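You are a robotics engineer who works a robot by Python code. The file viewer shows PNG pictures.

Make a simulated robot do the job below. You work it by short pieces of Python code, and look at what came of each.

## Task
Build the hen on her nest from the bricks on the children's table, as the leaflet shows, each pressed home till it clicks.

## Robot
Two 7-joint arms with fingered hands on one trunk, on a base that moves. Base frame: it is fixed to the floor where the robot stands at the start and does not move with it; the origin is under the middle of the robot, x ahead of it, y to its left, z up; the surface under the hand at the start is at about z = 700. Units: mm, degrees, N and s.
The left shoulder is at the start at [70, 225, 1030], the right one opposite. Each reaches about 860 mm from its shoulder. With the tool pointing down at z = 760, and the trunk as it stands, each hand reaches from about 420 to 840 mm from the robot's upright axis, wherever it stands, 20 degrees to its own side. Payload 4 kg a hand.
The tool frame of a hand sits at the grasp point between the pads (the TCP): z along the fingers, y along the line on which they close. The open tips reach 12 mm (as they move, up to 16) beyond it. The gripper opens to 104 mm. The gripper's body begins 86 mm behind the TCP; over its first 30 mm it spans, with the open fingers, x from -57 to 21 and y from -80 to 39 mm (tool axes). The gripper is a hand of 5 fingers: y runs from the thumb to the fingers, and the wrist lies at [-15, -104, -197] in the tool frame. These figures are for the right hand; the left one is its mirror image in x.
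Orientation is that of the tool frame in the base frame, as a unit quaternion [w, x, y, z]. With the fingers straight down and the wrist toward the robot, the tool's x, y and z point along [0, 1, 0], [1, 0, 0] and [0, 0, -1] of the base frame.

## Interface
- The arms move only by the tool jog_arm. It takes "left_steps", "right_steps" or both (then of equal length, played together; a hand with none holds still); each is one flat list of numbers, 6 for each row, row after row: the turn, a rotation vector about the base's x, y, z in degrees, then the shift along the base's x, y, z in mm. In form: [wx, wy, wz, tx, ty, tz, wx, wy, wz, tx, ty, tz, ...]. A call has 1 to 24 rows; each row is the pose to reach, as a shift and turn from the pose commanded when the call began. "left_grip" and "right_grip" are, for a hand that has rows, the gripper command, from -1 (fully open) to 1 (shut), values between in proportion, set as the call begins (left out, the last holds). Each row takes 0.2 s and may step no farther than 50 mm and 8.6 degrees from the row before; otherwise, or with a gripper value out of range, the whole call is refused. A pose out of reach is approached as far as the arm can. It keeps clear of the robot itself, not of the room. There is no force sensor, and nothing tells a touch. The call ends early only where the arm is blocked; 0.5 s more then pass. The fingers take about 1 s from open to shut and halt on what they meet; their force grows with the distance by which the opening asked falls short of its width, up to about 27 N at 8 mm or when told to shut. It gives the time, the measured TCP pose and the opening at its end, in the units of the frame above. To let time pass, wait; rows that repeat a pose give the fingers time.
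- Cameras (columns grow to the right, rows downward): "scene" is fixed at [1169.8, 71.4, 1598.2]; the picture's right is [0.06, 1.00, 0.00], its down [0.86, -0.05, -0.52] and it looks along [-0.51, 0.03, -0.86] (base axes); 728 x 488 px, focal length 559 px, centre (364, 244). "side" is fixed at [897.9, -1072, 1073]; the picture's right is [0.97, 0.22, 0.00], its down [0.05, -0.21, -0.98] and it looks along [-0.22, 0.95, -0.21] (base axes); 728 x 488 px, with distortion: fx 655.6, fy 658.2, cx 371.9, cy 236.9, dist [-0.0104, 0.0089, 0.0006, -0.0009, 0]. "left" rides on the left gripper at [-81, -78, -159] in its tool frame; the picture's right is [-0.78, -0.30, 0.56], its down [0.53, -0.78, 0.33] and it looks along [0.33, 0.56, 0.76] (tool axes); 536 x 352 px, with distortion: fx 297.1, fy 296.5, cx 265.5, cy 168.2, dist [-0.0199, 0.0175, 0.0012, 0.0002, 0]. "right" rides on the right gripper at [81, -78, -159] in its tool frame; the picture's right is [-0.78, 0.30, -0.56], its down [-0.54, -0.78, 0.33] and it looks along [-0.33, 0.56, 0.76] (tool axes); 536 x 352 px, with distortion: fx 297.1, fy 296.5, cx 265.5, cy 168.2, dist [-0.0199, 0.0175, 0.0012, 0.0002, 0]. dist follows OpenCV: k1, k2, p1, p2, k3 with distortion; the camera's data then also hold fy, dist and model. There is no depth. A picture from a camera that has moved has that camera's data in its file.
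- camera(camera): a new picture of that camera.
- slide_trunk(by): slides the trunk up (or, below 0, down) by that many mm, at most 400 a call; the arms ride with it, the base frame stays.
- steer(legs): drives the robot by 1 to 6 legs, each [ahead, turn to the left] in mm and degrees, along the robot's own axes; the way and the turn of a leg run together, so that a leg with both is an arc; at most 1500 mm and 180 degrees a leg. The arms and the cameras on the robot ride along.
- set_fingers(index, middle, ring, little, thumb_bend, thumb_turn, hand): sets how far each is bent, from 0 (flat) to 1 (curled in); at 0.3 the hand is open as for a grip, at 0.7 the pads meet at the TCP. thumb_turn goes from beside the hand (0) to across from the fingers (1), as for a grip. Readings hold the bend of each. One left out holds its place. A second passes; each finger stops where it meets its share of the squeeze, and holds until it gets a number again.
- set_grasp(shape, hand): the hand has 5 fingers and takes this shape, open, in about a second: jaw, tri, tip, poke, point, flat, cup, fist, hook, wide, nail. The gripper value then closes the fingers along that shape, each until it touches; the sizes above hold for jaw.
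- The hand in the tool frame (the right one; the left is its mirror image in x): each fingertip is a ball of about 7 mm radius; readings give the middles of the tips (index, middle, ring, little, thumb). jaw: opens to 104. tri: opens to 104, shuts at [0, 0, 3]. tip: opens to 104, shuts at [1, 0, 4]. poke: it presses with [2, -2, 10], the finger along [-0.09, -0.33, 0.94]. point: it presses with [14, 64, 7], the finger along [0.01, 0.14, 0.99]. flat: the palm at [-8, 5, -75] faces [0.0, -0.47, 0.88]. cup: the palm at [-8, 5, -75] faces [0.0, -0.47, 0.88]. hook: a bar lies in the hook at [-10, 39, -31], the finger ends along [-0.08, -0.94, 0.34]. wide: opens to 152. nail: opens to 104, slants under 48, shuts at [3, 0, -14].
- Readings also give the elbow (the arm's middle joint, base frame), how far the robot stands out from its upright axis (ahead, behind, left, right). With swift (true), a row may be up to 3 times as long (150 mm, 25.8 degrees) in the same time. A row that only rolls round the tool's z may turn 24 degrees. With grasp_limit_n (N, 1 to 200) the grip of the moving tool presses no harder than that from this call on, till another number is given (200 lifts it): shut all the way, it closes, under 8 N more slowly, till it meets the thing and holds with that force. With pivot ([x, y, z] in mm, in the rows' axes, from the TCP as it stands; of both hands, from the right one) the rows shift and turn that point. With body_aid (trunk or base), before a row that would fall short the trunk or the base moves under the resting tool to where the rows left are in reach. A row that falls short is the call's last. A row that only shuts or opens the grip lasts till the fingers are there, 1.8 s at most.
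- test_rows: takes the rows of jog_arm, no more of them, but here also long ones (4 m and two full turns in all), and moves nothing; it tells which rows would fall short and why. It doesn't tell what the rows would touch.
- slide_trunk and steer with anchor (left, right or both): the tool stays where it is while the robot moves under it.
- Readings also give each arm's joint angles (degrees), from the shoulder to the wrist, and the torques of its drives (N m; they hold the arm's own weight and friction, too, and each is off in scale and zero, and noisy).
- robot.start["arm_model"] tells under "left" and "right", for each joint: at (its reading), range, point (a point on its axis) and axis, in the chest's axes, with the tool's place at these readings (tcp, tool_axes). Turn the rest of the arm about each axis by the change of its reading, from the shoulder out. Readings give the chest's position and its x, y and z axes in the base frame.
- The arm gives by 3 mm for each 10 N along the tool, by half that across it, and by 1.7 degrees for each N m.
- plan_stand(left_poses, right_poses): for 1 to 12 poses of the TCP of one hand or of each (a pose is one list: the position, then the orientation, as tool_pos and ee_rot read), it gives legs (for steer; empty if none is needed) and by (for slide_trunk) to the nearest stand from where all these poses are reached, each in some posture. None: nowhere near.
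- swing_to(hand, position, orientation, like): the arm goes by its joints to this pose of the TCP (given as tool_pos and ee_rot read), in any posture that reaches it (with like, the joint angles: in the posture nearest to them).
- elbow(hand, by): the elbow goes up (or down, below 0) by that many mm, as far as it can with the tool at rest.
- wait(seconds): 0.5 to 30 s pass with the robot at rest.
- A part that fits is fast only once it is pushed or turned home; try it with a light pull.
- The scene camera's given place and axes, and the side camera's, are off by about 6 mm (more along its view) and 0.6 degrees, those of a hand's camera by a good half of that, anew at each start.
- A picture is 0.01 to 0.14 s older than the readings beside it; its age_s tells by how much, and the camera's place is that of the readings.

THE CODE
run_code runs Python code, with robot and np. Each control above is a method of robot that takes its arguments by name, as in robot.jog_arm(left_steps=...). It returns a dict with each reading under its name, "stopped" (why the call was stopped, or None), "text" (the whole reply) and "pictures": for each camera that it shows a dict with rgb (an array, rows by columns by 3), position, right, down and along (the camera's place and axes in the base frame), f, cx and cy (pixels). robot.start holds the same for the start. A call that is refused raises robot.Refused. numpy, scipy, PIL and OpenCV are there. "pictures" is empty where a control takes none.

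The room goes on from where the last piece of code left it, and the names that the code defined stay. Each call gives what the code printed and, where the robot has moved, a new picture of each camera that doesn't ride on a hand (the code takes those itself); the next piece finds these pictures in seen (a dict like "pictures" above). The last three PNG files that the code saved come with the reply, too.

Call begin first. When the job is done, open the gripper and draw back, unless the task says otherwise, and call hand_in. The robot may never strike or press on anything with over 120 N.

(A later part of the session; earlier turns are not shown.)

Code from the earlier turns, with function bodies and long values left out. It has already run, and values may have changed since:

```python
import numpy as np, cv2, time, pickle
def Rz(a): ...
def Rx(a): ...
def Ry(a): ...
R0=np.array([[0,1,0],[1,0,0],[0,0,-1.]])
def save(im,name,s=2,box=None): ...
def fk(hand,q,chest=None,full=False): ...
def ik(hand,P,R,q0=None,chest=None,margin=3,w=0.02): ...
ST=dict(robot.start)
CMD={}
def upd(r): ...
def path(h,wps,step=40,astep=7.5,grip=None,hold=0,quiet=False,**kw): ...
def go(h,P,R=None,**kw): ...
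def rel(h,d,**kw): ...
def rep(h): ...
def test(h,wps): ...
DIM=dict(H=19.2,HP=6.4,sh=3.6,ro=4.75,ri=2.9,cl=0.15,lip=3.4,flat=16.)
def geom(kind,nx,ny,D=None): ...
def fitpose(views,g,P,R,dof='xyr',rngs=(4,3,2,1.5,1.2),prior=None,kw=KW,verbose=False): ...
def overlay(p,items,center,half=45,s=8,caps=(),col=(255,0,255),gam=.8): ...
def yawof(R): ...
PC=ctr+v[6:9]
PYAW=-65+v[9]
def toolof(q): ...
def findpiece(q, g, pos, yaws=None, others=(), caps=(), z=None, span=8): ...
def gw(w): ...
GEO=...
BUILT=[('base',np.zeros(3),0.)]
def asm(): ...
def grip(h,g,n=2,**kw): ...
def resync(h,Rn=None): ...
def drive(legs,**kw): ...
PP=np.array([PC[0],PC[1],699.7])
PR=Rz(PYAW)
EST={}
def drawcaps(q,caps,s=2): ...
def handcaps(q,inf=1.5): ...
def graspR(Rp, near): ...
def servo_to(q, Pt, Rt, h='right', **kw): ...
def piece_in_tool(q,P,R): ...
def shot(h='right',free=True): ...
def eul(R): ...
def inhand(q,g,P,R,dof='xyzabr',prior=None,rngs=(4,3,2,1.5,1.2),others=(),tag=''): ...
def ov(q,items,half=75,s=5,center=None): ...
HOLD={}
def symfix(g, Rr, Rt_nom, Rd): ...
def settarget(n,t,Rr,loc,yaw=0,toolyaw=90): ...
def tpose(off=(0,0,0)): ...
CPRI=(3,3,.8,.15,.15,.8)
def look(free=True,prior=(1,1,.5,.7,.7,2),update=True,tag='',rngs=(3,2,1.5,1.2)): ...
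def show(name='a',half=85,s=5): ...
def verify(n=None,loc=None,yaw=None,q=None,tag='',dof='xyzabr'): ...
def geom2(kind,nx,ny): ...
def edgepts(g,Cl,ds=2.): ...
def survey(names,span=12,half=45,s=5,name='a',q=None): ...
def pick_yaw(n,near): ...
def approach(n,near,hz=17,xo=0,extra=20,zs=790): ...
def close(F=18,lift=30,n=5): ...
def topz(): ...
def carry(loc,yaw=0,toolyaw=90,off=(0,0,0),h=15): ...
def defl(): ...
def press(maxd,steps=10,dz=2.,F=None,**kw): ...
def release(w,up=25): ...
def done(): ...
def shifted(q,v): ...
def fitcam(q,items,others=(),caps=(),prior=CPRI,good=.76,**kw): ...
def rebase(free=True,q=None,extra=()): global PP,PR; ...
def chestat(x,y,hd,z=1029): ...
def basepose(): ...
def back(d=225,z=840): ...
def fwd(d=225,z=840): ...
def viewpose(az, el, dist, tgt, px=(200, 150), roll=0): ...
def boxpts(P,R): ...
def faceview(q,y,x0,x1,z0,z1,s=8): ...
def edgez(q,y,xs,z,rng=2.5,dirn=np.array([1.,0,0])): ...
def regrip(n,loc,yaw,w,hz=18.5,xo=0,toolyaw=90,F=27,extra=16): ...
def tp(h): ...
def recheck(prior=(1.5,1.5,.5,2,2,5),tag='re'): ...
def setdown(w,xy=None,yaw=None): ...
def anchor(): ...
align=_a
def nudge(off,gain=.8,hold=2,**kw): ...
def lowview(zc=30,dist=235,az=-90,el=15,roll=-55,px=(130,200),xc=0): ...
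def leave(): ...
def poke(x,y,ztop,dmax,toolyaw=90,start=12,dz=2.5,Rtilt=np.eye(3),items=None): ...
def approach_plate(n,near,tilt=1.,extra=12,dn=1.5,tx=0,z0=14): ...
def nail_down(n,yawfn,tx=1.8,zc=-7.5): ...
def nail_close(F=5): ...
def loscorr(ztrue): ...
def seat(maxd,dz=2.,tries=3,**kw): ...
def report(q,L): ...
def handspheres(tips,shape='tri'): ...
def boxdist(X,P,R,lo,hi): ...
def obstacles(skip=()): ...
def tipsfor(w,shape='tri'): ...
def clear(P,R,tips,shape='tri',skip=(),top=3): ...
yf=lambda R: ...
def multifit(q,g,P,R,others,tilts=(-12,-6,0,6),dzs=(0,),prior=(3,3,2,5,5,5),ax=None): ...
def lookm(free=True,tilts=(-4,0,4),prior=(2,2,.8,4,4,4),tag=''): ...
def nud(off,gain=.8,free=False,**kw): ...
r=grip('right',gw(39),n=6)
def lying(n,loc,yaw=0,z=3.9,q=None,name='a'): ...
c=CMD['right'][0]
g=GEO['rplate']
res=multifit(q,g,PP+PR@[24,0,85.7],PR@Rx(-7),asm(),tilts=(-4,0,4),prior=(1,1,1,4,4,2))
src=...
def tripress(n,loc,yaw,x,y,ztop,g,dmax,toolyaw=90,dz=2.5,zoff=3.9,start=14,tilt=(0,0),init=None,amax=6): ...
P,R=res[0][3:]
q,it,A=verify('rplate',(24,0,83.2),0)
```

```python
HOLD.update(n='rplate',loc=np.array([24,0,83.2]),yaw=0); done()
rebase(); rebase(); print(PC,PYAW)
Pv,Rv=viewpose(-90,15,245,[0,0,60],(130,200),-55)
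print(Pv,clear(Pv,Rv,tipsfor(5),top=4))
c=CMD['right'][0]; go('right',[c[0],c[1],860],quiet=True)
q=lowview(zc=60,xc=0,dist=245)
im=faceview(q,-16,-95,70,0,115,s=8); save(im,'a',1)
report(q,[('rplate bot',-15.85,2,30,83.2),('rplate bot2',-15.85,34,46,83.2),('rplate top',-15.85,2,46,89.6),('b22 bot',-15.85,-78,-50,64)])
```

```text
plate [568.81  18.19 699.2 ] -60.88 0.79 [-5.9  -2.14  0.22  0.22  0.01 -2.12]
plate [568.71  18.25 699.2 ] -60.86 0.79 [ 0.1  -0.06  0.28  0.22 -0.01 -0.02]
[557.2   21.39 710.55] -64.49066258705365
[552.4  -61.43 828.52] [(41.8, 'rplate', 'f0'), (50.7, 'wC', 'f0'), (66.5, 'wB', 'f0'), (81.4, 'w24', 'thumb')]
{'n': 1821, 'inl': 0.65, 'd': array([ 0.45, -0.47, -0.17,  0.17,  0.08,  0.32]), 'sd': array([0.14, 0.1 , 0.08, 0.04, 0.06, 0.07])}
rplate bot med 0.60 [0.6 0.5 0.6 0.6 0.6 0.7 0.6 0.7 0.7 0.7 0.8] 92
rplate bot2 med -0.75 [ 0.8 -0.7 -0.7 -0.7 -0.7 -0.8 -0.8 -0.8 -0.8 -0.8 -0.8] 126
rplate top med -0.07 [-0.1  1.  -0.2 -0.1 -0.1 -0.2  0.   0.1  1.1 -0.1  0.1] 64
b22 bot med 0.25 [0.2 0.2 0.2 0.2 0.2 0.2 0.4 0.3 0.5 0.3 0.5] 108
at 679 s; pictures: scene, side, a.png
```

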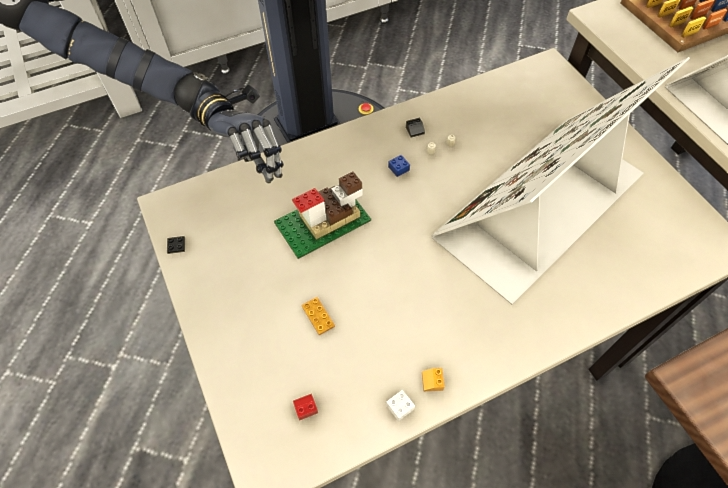

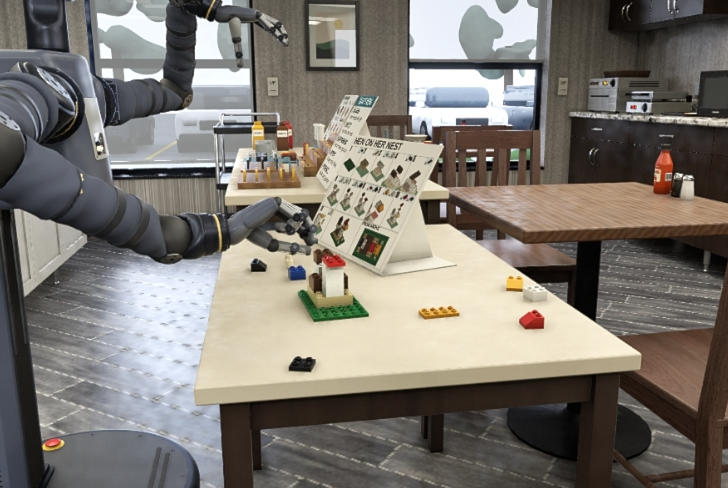

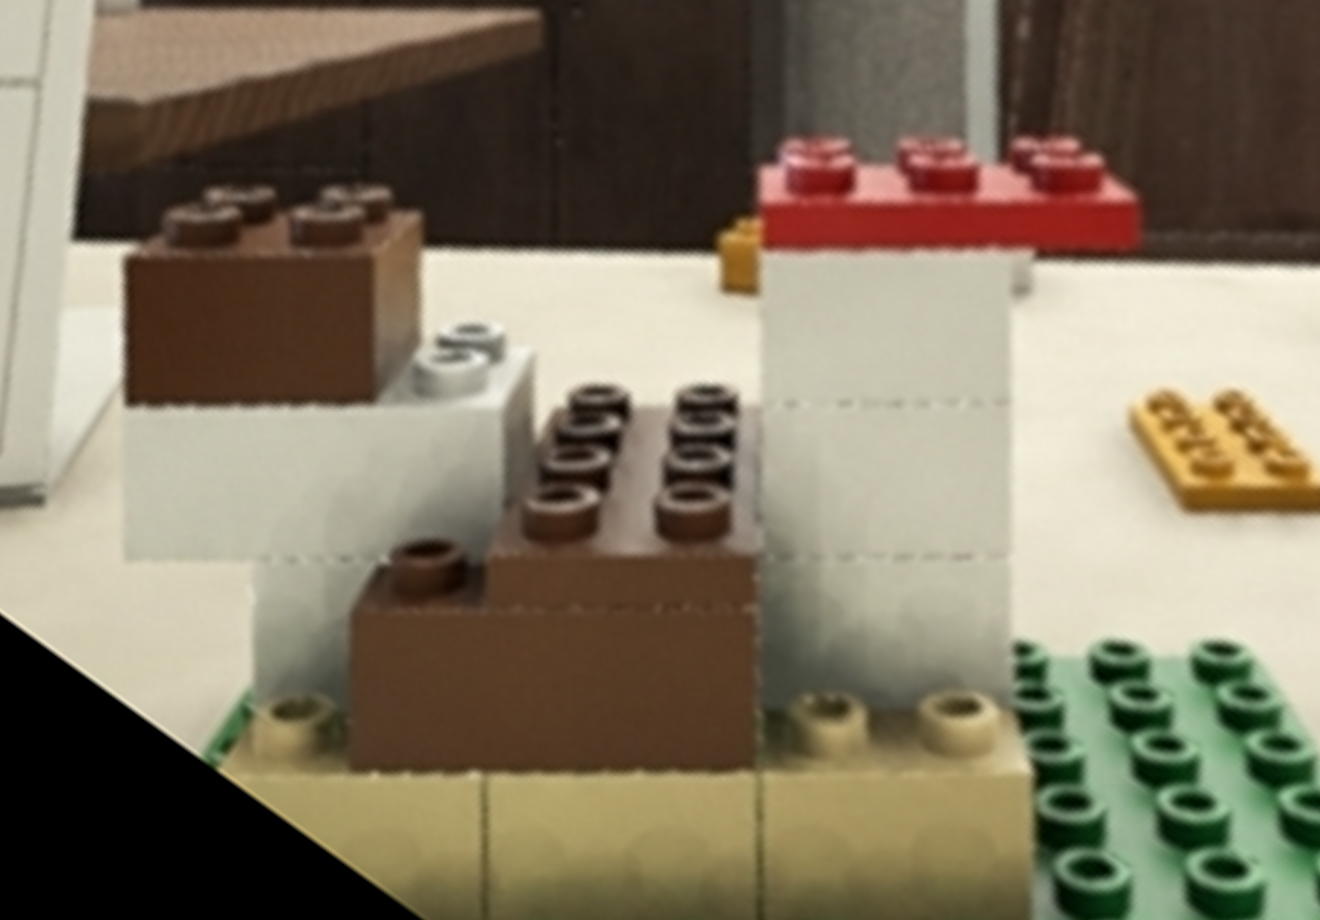

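```python
leave()
upd(robot.elbow(hand='right',by=60)); resync('right'); rep('right')
P,R=EST['kslope']; print(P,yawof(R),pick_yaw('kslope',105))
Rt=Rz(pick_yaw('kslope',105))@R0; Pt=P+[0,0,13]
qq,e=ik('right',Pt,Rt); print(clear(Pt,Rt,tipsfor(50),skip=['kslope'],top=5),np.round(qq),round(e,1), fk('right',qq,full=True)[2][3])
print(test('right',[(np.array([P[0],P[1],860]),Rt),(Pt,Rt)]))
print(ST['left_tool_pos'],ST['left_elbow'])
```

```text
right t=683.0 pos [553.7 -61.9 869.3] err [ 0.14 -0.04 -0.14] rot err [-0.01  0.01  0.03] w 2.4 q [72.1, 73.5, -66.9, 125.5, 62.7, -71.6, 47.5]
[347.33 217.56 700.1 ] 15.592493108893281 105.59249310889328
[(2.3, 'table', 'f0'), (14.1, 'egg1', 'f3'), (20.7, 'egg2', 'f3'), (56.8, 'blue', 'f3'), (136.5, 'b22', 'wrist')] [ 63.  26. -85. 107.  66. -54.  -2.] 0.0 [ 447.24 -184.17  914.94]
every row is in reach
right fingertips at the last pose, as now bent (base frame): [[336.0, 222.0, 709.0], [353.0, 227.0, 709.0], [373.0, 217.0, 769.0], [384.0, 219.0, 775.0], [349.0, 208.0, 710.0]]
[278.7, 454.1, 1168.7] [-18.6, 564.7, 1077.1]
at 683 s; pictures: scene, side
```

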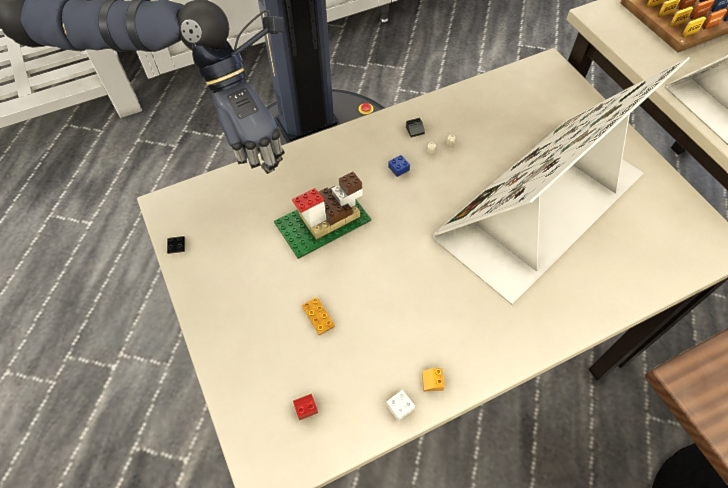

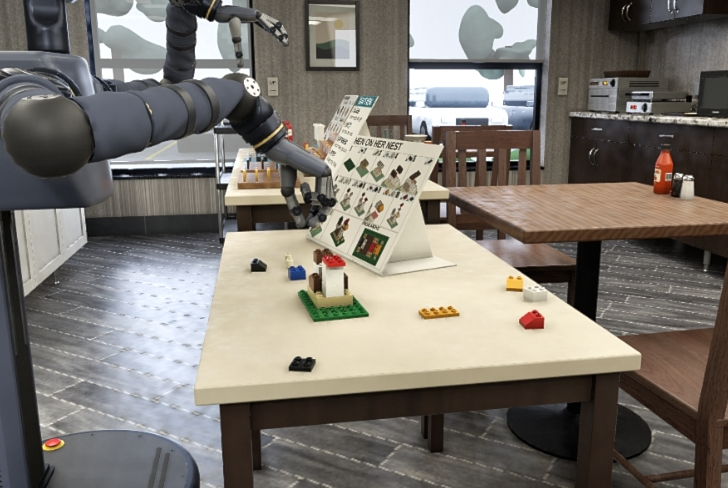

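```python
q=approach('kslope',105,hz=13.2,xo=-1.5,zs=860,extra=16)
print(ST['right_joint angles'],ST['right_elbow'],q['tips'])
q2=dict(q); q2['rgb']=(255*(q['rgb']/255.)**.6).astype('u1')
save(np.hstack([ov(q2,[(GEO['kslope'],HOLD['P'],HOLD['R'])]),overlay(q2,[],HOLD['P']+[0,0,10],75,5)]),'a',1)
```

```text
hover [347.36 218.31 700.1 ] 15.900996162237478 0.8026315789473685 [64.6, 26.6, -81.9, 110.2, 67.8, -56.9, -0.7]
low in tool [-2.68  0.04 16.29] [ -0.12  -0.21 -89.8 ] | world [348.23 218.53 700.1 ] [-0.    0.   15.93] n 158 inl 0.75 sd [0.08 0.12 0.37]
at in tool [-0.74 -0.26 13.53] [  0.01   0.16 -89.33] | world [348.19 217.78 700.1 ] [-0.    0.   16.45] n 154 inl 0.80 sd [0.08 0.11 0.37]
[61.8, 26.1, -83.4, 107.3, 65.7, -54.3, -2.9] [443.7, -188.2, 911.7] [[  8.9  30.9   4.3]
 [ -9.3  30.5   4. ]
 [-24.6  -7.2 -56.4]
 [-36.7  -8.2 -62. ]
 [ -0.9 -32.2   2.4]]
at 689 s; pictures: scene, side, a.png
```

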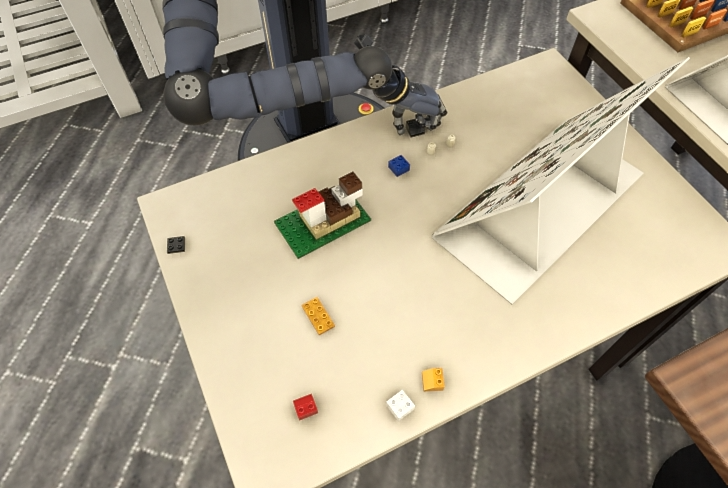

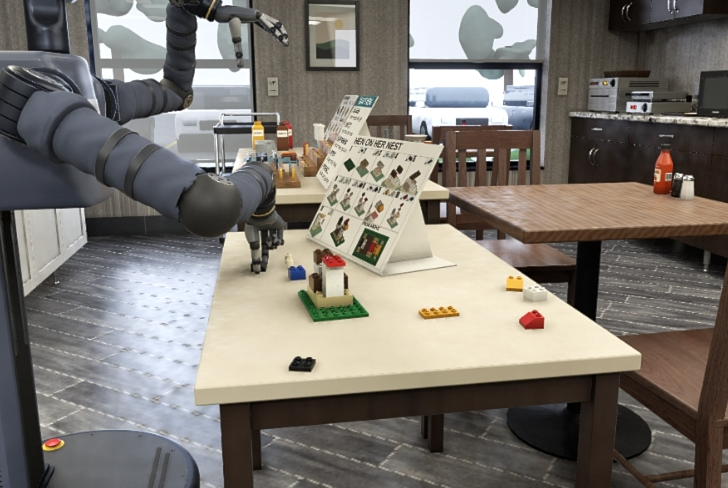

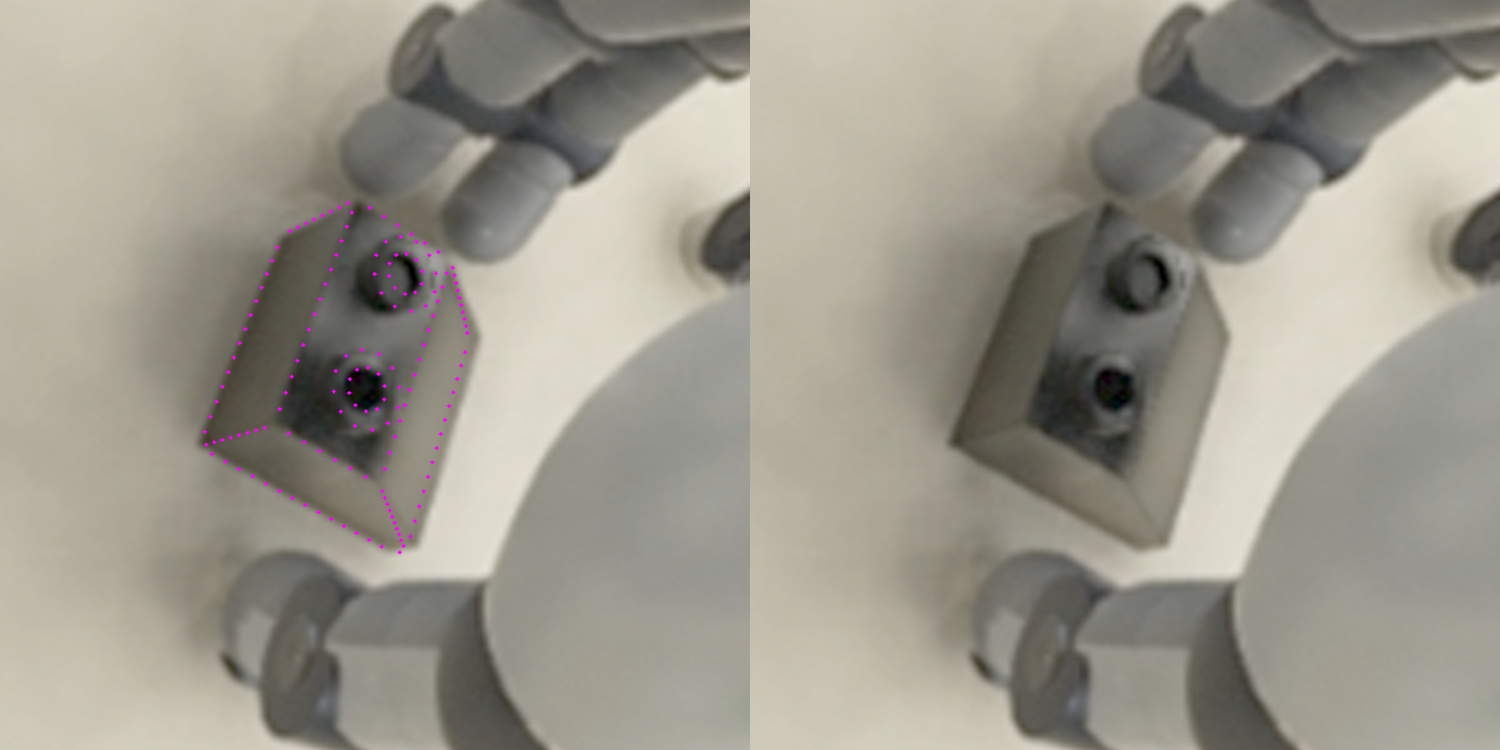

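```python
print(DIM, GEO['kslope']['D'], GEO['kslope']['segs'][0])
def geomD(kind,nx,ny,D):
    g=geom(kind,nx,ny,D); g['segs']=[(np.array([A[0],A[1],max(A[2],.6)]),np.array([B[0],B[1],max(B[2],.6)])) for A,B in g['segs']]; return g
for lip in(3.4,5,5.8,6.4,7,8,9.6):
  for fl in(15,15.85,16.5):
    D=dict(GEO['kslope']['D'],lip=lip,flat=fl); g=geomD('slope',2,2,D)
    P,R,i=fitpose([(q,(),handcaps(q))],g,HOLD['P'],HOLD['R'],'xyr',rngs=(3,2,1.5,1.2)); print(lip,fl,round(i['score'],1),round(i['inl'],2),i['n'],P,round(yawof(R),1))
```

```text
{'H': 19.2, 'HP': 6.4, 'sh': 4.3, 'ro': 4.7, 'ri': 2.6, 'cl': 0.2, 'lip': 3.4, 'flat': 16.0} {'H': 19.2, 'HP': 6.4, 'sh': 4.3, 'ro': 4.7, 'ri': 2.6, 'cl': 0.2, 'lip': 3.4, 'flat': 16.0} (array([-15.8, -15.8,   0.6]), array([ 15.8, -15.8,   0.6]))
3.4 15 62.4 0.74 152 [348.14 217.71 700.1 ] 16.4
3.4 15.85 65.7 0.77 155 [348.18 217.77 700.1 ] 16.5
3.4 16.5 67.3 0.77 151 [348.12 217.71 700.1 ] 16.4
5 15 54.8 0.51 144 [348.67 218.32 700.1 ] 16.6
5 15.85 59.2 0.61 157 [348.32 217.93 700.1 ] 16.5
5 16.5 63.2 0.67 156 [348.12 217.75 700.1 ] 16.5
5.8 15 66.8 0.64 154 [348.39 217.93 700.1 ] 16.1
5.8 15.85 72.2 0.72 156 [348.3  217.86 700.1 ] 16.5
5.8 16.5 71.3 0.77 156 [348.18 217.75 700.1 ] 16.5
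6.4 15 73.6 0.78 151 [348.13 217.71 700.1 ] 16.2
6.4 15.85 77.1 0.75 153 [348.13 217.69 700.1 ] 16.5
6.4 16.5 76.9 0.76 153 [348.1  217.64 700.1 ] 16.4
7 15 69.6 0.74 151 [347.93 217.7  700.1 ] 16.7
7 15.85 72.2 0.77 155 [347.97 217.73 700.1 ] 16.9
7 16.5 73.1 0.78 153 [347.89 217.67 700.1 ] 16.9
8 15 58.9 0.68 149 [347.97 217.69 700.1 ] 16.7
8 15.85 60.7 0.68 150 [348.06 217.68 700.1 ] 16.6
8 16.5 59.7 0.65 152 [347.88 217.6  700.1 ] 16.8
9.6 15 56.4 0.73 134 [348.08 217.63 700.1 ] 16.3
9.6 15.85 57.3 0.68 136 [348.13 217.64 700.1 ] 16.4
9.6 16.5 59.1 0.73 137 [348.08 217.62 700.1 ] 16.3
at 689 s; pictures: none, as the robot has not moved
```

```python
D=dict(DIM,lip=6.4,flat=16.)
for n in('kslope','oslope','rslope'): GEO[n]=geomD('slope',2,2,D)
Rt=CMD['right'][1]; rel('right',Rt@[1.2,0,.6],quiet=True,hold=2)
q=shot(); P,R,t,Rr=inhand(q,GEO['kslope'],HOLD['P'],HOLD['R'],'xyr',tag='at'); EST['kslope']=(P,R); HOLD.update(t=t,Rr=Rr,q=q,P=P,R=R)
close(F=16)
```

```text
at in tool [-2.26 -1.32 13.29] [  0.05   0.23 -89.63] | world [348.56 217.73 700.1 ] [-0.    0.   16.16] n 157 inl 0.75 sd [0.07 0.11 0.35]
w 25.2 [[8.2, 19.9, 3.0], [-9.1, 20.0, 4.0]] [0.5, -20.9, 3.6]
closed in tool [-2.74 -0.24 13.25] [ -0.79   0.59 -89.91] | world [348.59 219.14 700.43] [-0.05 -0.89 15.81] n 118 inl 0.70 sd [0.17 0.31 0.37 0.53 0.32 0.51]
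lifted in tool [-2.85 -0.38 13.32] [ -1.36   0.92 -90.03] | world [348.15 218.1  729.33] [-0.26 -1.52 15.72] n 122 inl 0.79 sd [0.16 0.31 0.36 0.55 0.33 0.44]
at 693 s; pictures: scene, side, b.png
```

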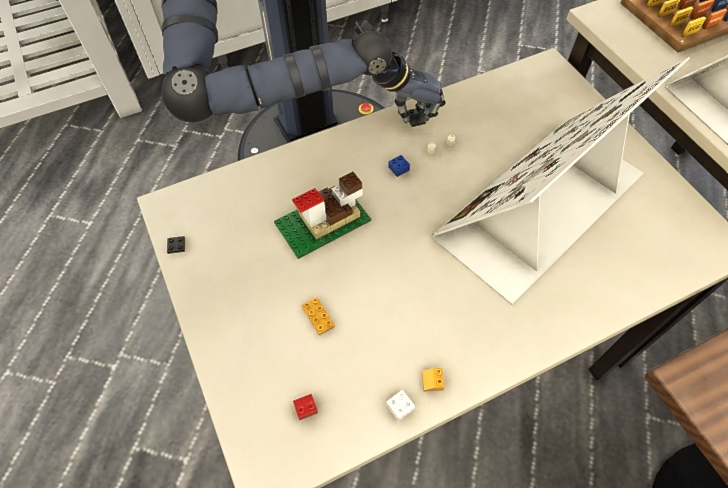

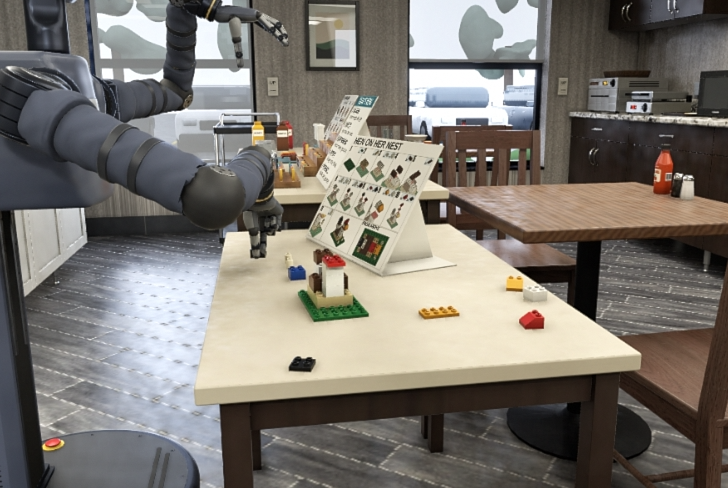

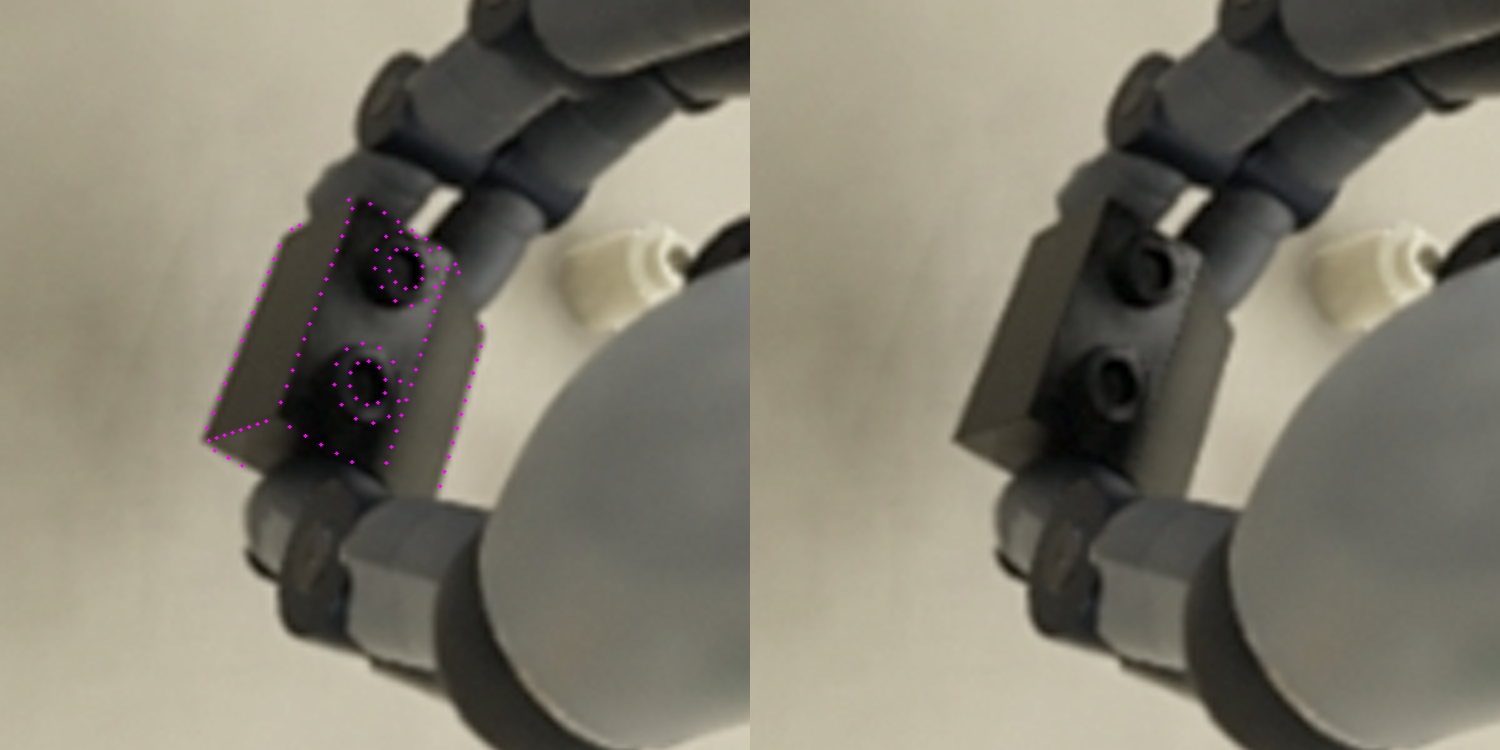

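```python
settarget('kslope',HOLD['t'],HOLD['Rr'],(-64,0,83.2),0,90); Pt,Rt=tpose(); print(Pt,eul(Rt@R0),clear(Pt-[0,0,3],Rt,tipsfor(28),top=4))
carry((-64,0,83.2))
show('a')
```

```text
[536.46  76.45 795.78] [ 1.63 -0.14 29.17] [(-1.3, 'b22', 'thumb'), (15.0, 'w23', 'f1'), (27.9, 'rplate', 'f3'), (32.1, 'wC', 'f3')]
high ERR [-1.64 -1.83 35.51] ang [ 0.47  0.7  -0.58] | t [-2.68 -0.21 13.41] inl 0.78/115 | cam [-1.56 -0.21  0.35  0.1 ] 0.79 1198 | defl [-2.13  0.11  0.52] w 24.9
[68.1, 47.7, -72.7, 118.0, 44.9, -78.5, 62.7]
hover ERR [-0.3   0.68 15.26] ang [0.26 0.96 2.66] | t [-2.66 -0.4  13.37] inl 0.76/116 | cam [-1.08  0.06  0.54  0.11] 0.81 1092 | defl [-1.37  0.49  0.67] w 25.7
at 698 s; pictures: scene, side, a.png
```

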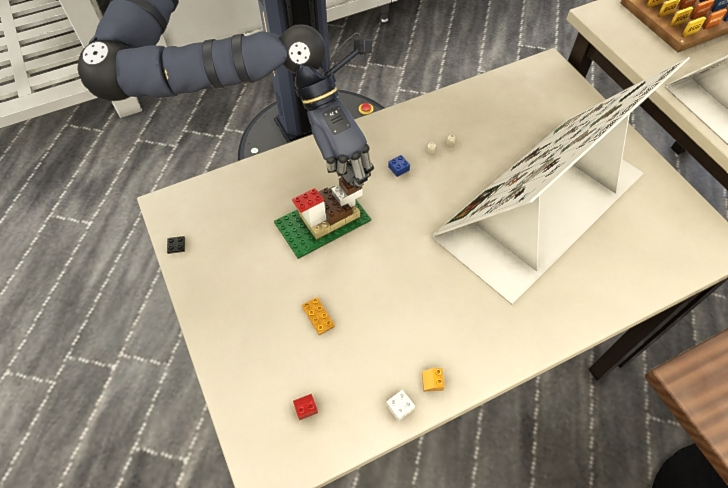

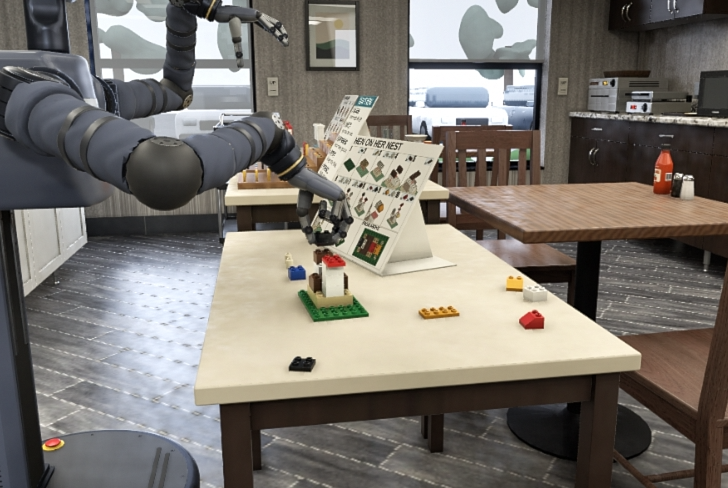

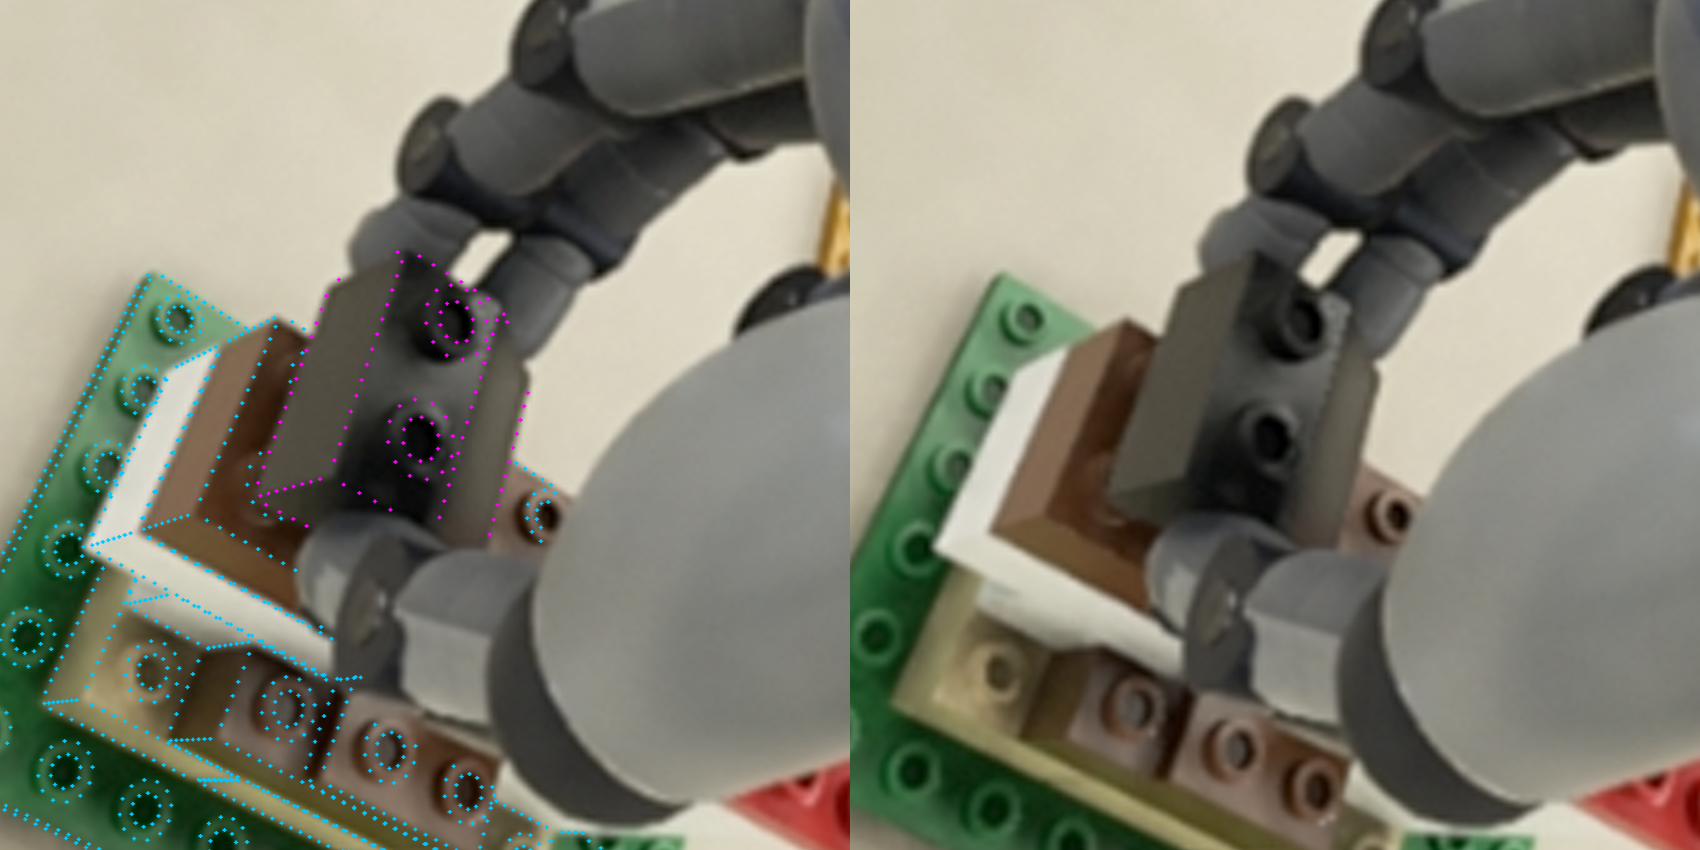

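```python
for k in range(2):
    upd(robot.wait(seconds=1.5)); look(tag='w')
align([0,0,6],n=5)
show('a',half=60,s=7)
```

```text
w ERR [-0.4   0.75 15.51] ang [0.3  0.88 1.86] | t [-2.6  -0.27 13.45] inl 0.81/119 | cam [-1.08 -0.02  0.69  0.04] 0.81 1086 | defl [-1.31  0.3   0.89] w 25.7
w ERR [-1.15  0.29 15.28] ang [ 0.64  0.75 -0.33] | t [-1.85 -0.73 13.62] inl 0.79/120 | cam [-1.04 -0.11  0.58  0.03] 0.81 1079 | defl [-1.21  0.17  0.74] w 23.7
al ERR [ 0.33 -0.49  4.64] ang [-0.37 -0.12 -0.32] | t [-1.83 -0.73 13.34] inl 0.77/121 | cam [-1.1   0.35 -0.14 -0.05] 0.78 1033 | defl [-1.35 -0.11 -0.63] w 25.2
al ERR [1.06 0.6  5.95] ang [-0.35 -0.14  0.24] | t [-1.9  -0.66 13.41] inl 0.71/117 | cam [-1.19 -0.49 -0.57  0.02] 0.81 1042 | defl [-0.65 -0.6  -0.6 ] w 25.2
al ERR [0.36 0.33 6.24] ang [0.42 0.01 0.43] | t [-1.93 -0.59 13.38] inl 0.82/115 | cam [-0.44 -0.46  0.03  0.11] 0.81 1037 | defl [-0.38 -0.67 -0.25] w 25.1
at 703 s; pictures: scene, side, a.png
```

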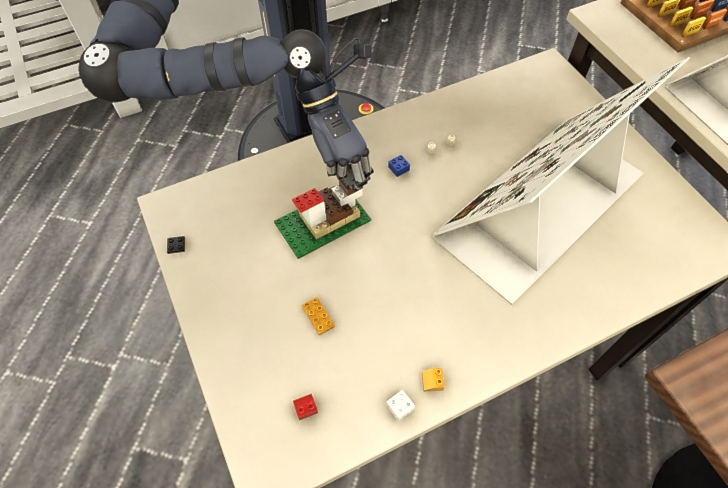

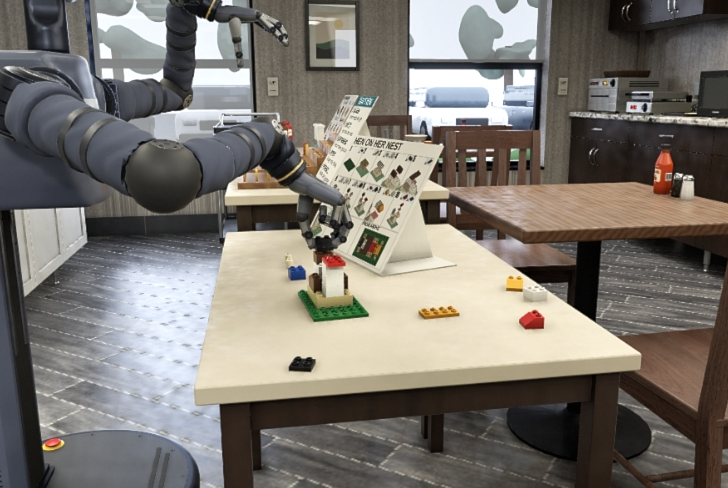

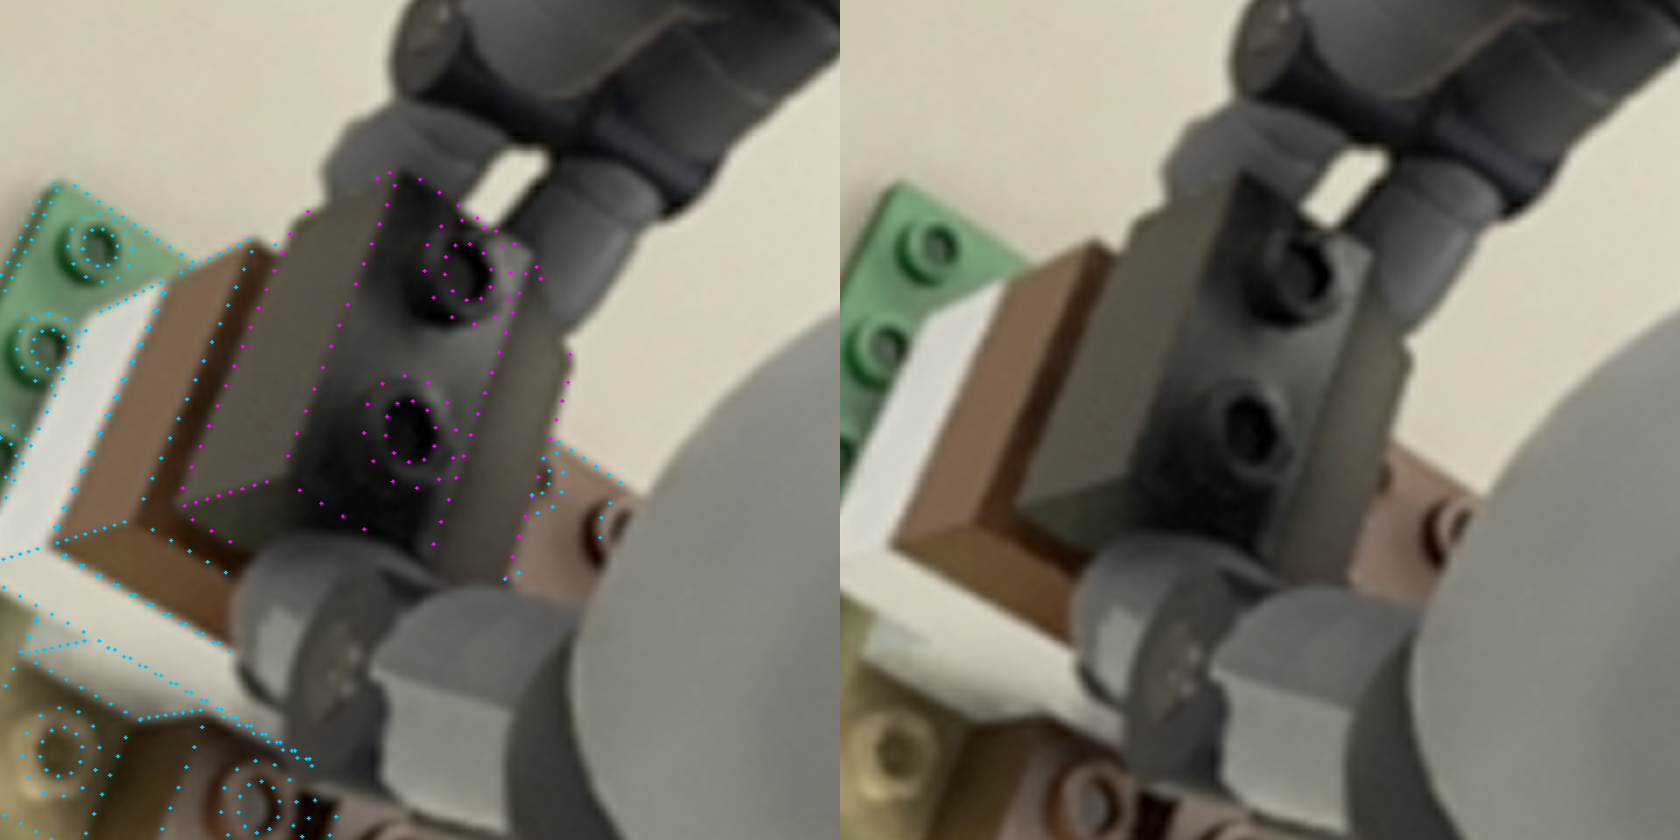

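```python
ok=seat(9.); print(ok)
show('b',half=60,s=7)
if ok: release(50)
```

```text
pr ERR [0.74 0.36 5.22] ang [ 0.39 -0.08  1.04] | t [-2.22 -0.63 13.34] inl 0.78/119 | cam [-1.63  0.09 -0.57 -0.02] 0.81 1051 | defl [-0.27 -0.73  0.7 ] w 24.7
pr ERR [0.01 1.27 4.01] ang [ 0.34 -0.19  1.33] | t [-2.36 -0.48 13.35] inl 0.78/116 | cam [-1.27 -0.35 -0.39  0.  ] 0.81 1018 | defl [-0.03  0.4   1.51] w 24.7
on the stud tops, again
re ERR [-0.7   0.33  5.26] ang [0.22 0.07 1.26] | t [-2.29 -0.59 13.46] inl 0.82/115 | cam [-1.23 -0.21  0.78 -0.02] 0.8 1029 | defl [-0.27  0.99  0.55] w 24.7
pr ERR [-0.15 -0.34  3.79] ang [ 0.33 -0.24  0.65] | t [-2.29 -0.64 13.4 ] inl 0.79/123 | cam [-1.28  0.37  0.29  0.  ] 0.79 1015 | defl [-0.57  0.21  1.02] w 24.7
pr ERR [-0.07 -0.2   3.12] ang [ 0.5  -0.22  0.26] | t [-2.35 -0.58 13.38] inl 0.84/121 | cam [-1.45 -0.86  0.51  0.02] 0.8 1022 | defl [-0.49  0.2   2.34] w 25.0
pr ERR [-0.09 -0.2   2.88] ang [ 0.57 -0.44  0.36] | t [-2.41 -0.6  13.3 ] inl 0.83/119 | cam [-1.46 -0.88  0.62  0.  ] 0.8 1014 | defl [-0.53  0.28  4.01] w 25.0
pr ERR [ 0.01 -0.03  2.6 ] ang [ 0.78 -0.52  0.38] | t [-2.53 -0.4  13.21] inl 0.82/113 | cam [-1.78 -0.7   0.1   0.03] 0.79 1019 | defl [-0.57  0.25  5.65] w 25.1
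pr ERR [0.02 0.06 1.89] ang [ 0.94 -0.94  0.39] | t [-2.64 -0.3  13.19] inl 0.74/121 | cam [-1.24  0.02  0.27 -0.03] 0.79 1011 | defl [-0.67  0.31  6.92] w 25.1
pr ERR [ 0.27  0.32 -0.93] ang [ 0.79 -0.56  0.43] | t [-2.81 -0.15 13.27] inl 0.81/103 | cam [-1.08  0.05  0.39 -0.04] 0.8 1010 | defl [-0.51  0.3   6.18] w 25.6
pr ERR [ 0.32  0.4  -1.01] ang [ 0.76 -0.53  0.59] | t [-2.89 -0.03 13.25] inl 0.81/99 | cam [-1.16  0.01  0.57 -0.05] 0.79 1024 | defl [-0.57  0.29  8.08] w 25.6
pr ERR [ 0.59  0.77 -1.61] ang [ 0.9  -0.36  0.72] | t [-3.24  0.01 13.24] inl 0.81/100 | cam [-1.14  0.27  0.42  0.02] 0.8 997 | defl [-0.35  0.5   9.47] w 27.6
True
 kslope 6dof [ 0.68  0.57 -1.93] [ 0.15 -0.59  0.49] inl 0.89 | z only -0.83 inl 0.86 | cam [-0.53  0.09 -0.07  0.03] 0.8
at 711 s; pictures: scene, side, b.png, a.png
```

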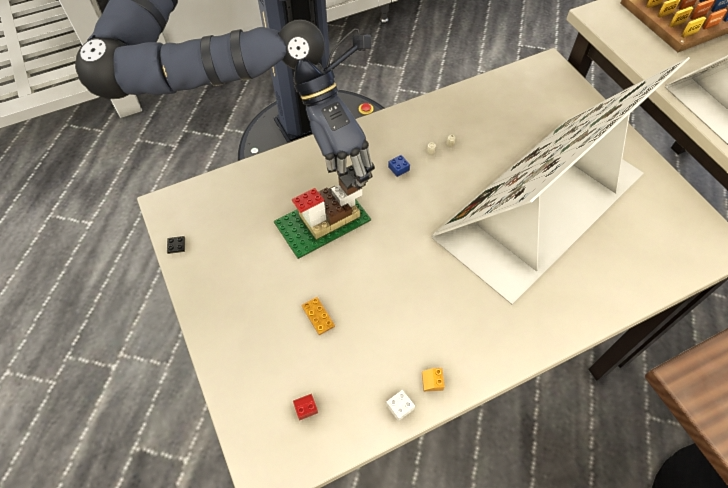

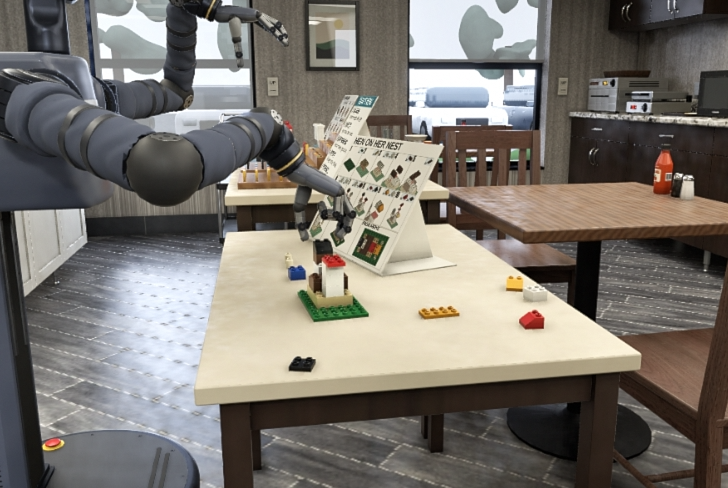

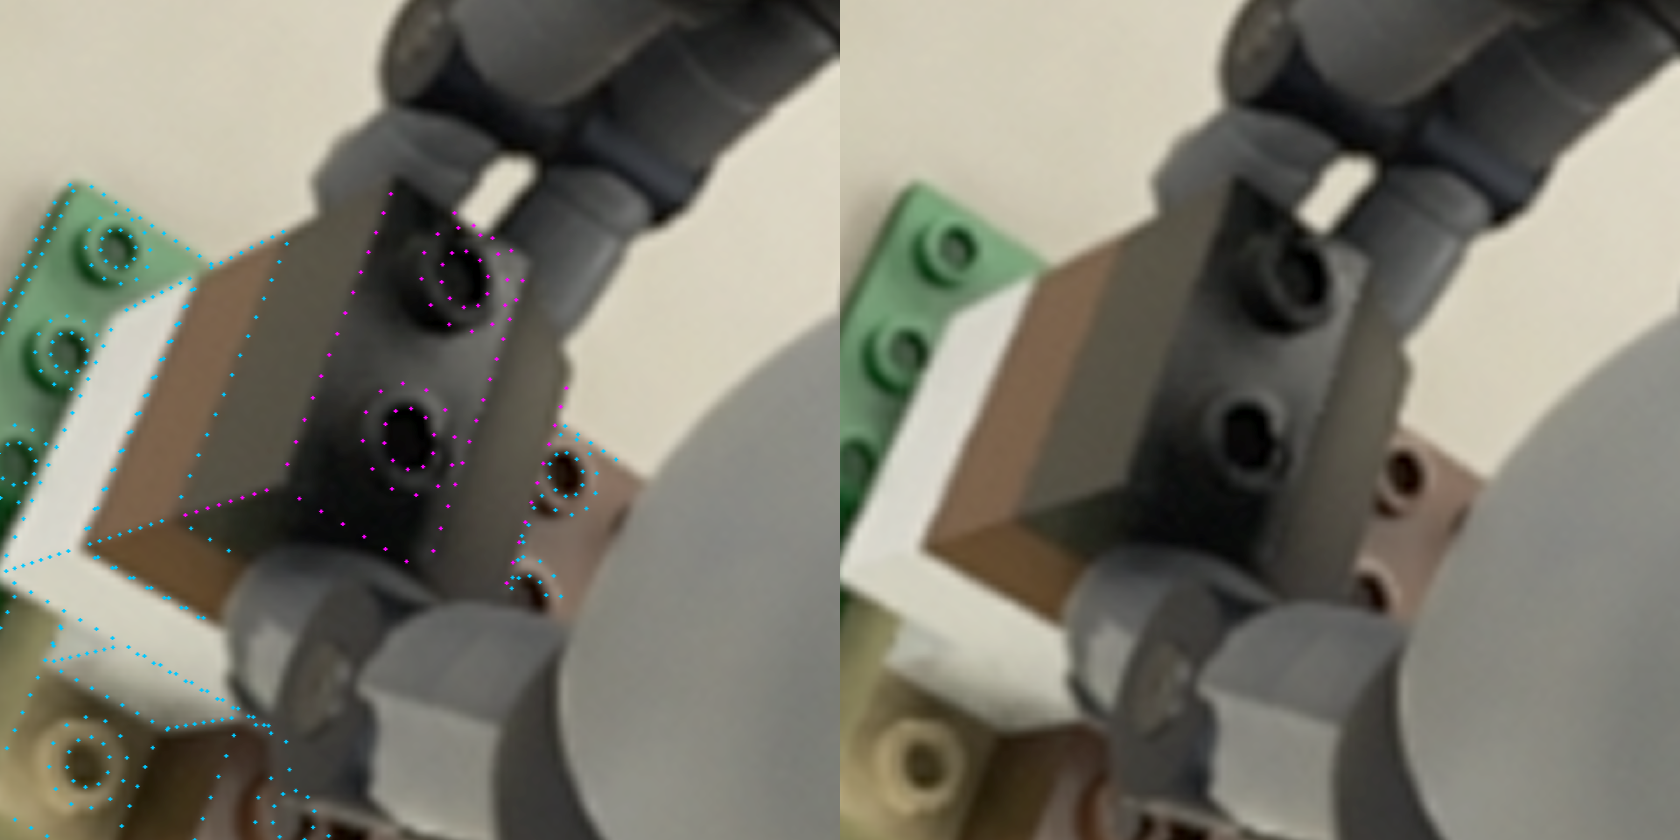

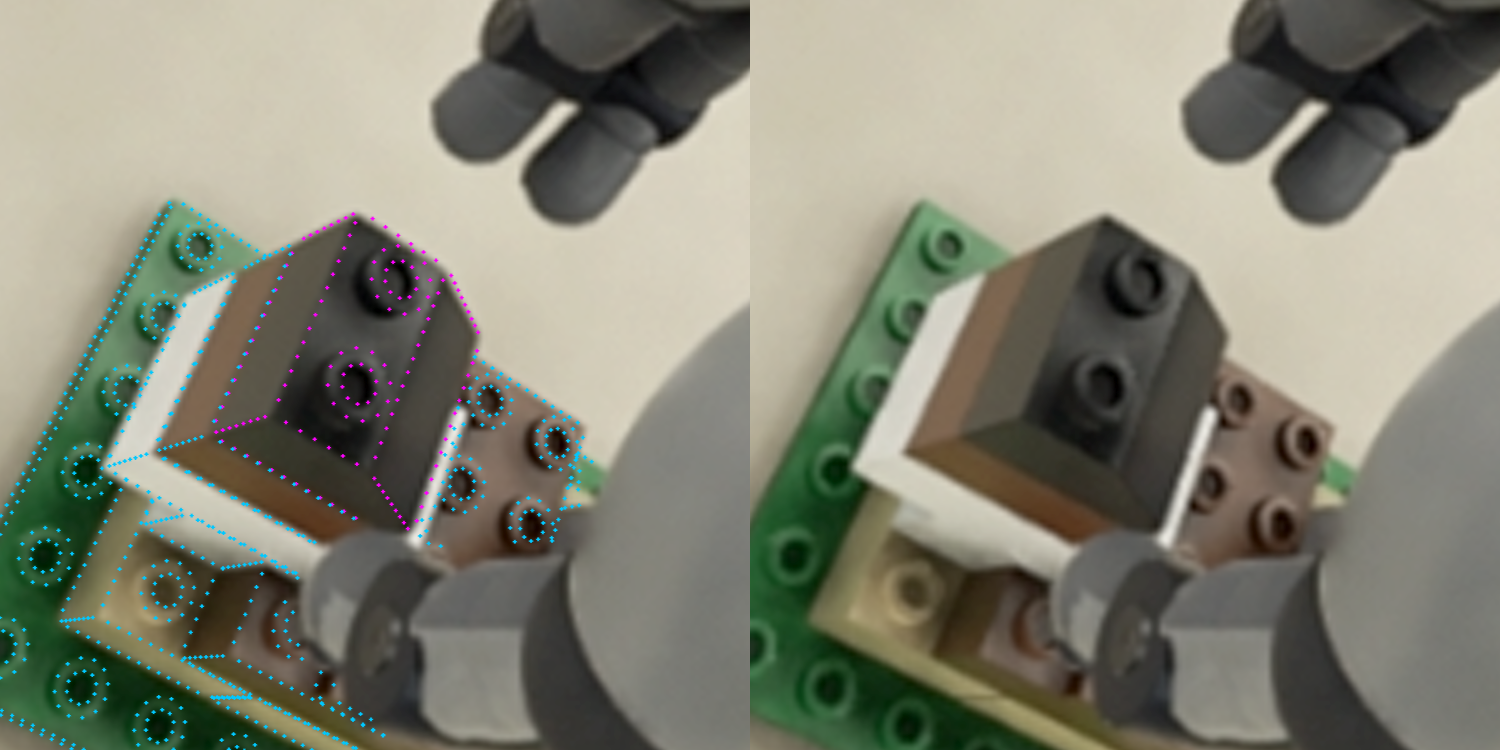

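```python
done(); rebase()
fwd(225,z=875)
P,R=EST['wD']; Rt=Rz(pick_yaw('wD',35))@R0; Pt=P+[0,0,18]
qq,e=ik('right',Pt,Rt); print(clear(Pt,Rt,tipsfor(50),skip=['wD'],top=5),np.round(qq),round(e,1), fk('right',qq,full=True)[2][3])
print(test('right',[(np.array([P[0],P[1],875]),Rt),(Pt,Rt)]))
```

```text
plate [569.02  18.09 699.2 ] -60.86 0.79 [-0.31  0.16  0.21  0.16  0.06  0.  ]
stopped None [203.8, 92.9, 24.0] [199.9, 91.1, 1051.4] 23.85836148212542 [571.0, 270.0, 598.0, 618.0]
[(7.0, 'table', 'f0'), (41.6, 'oslope', 'f0'), (93.2, 'rslope', 'f3'), (127.8, 'oplate', 'thumb'), (138.2, 'leaflet', 'cam')] [ 65.  41. -72.  74.  56. -51.  27.] 0.0 [ 655.1  -175.85  945.77]
every row is in reach
right fingertips at the last pose, as now bent (base frame): [[952.0, 159.0, 713.0], [962.0, 145.0, 713.0], [938.0, 110.0, 772.0], [943.0, 100.0, 779.0], [902.0, 116.0, 714.0]]
at 715 s; pictures: scene, side
```

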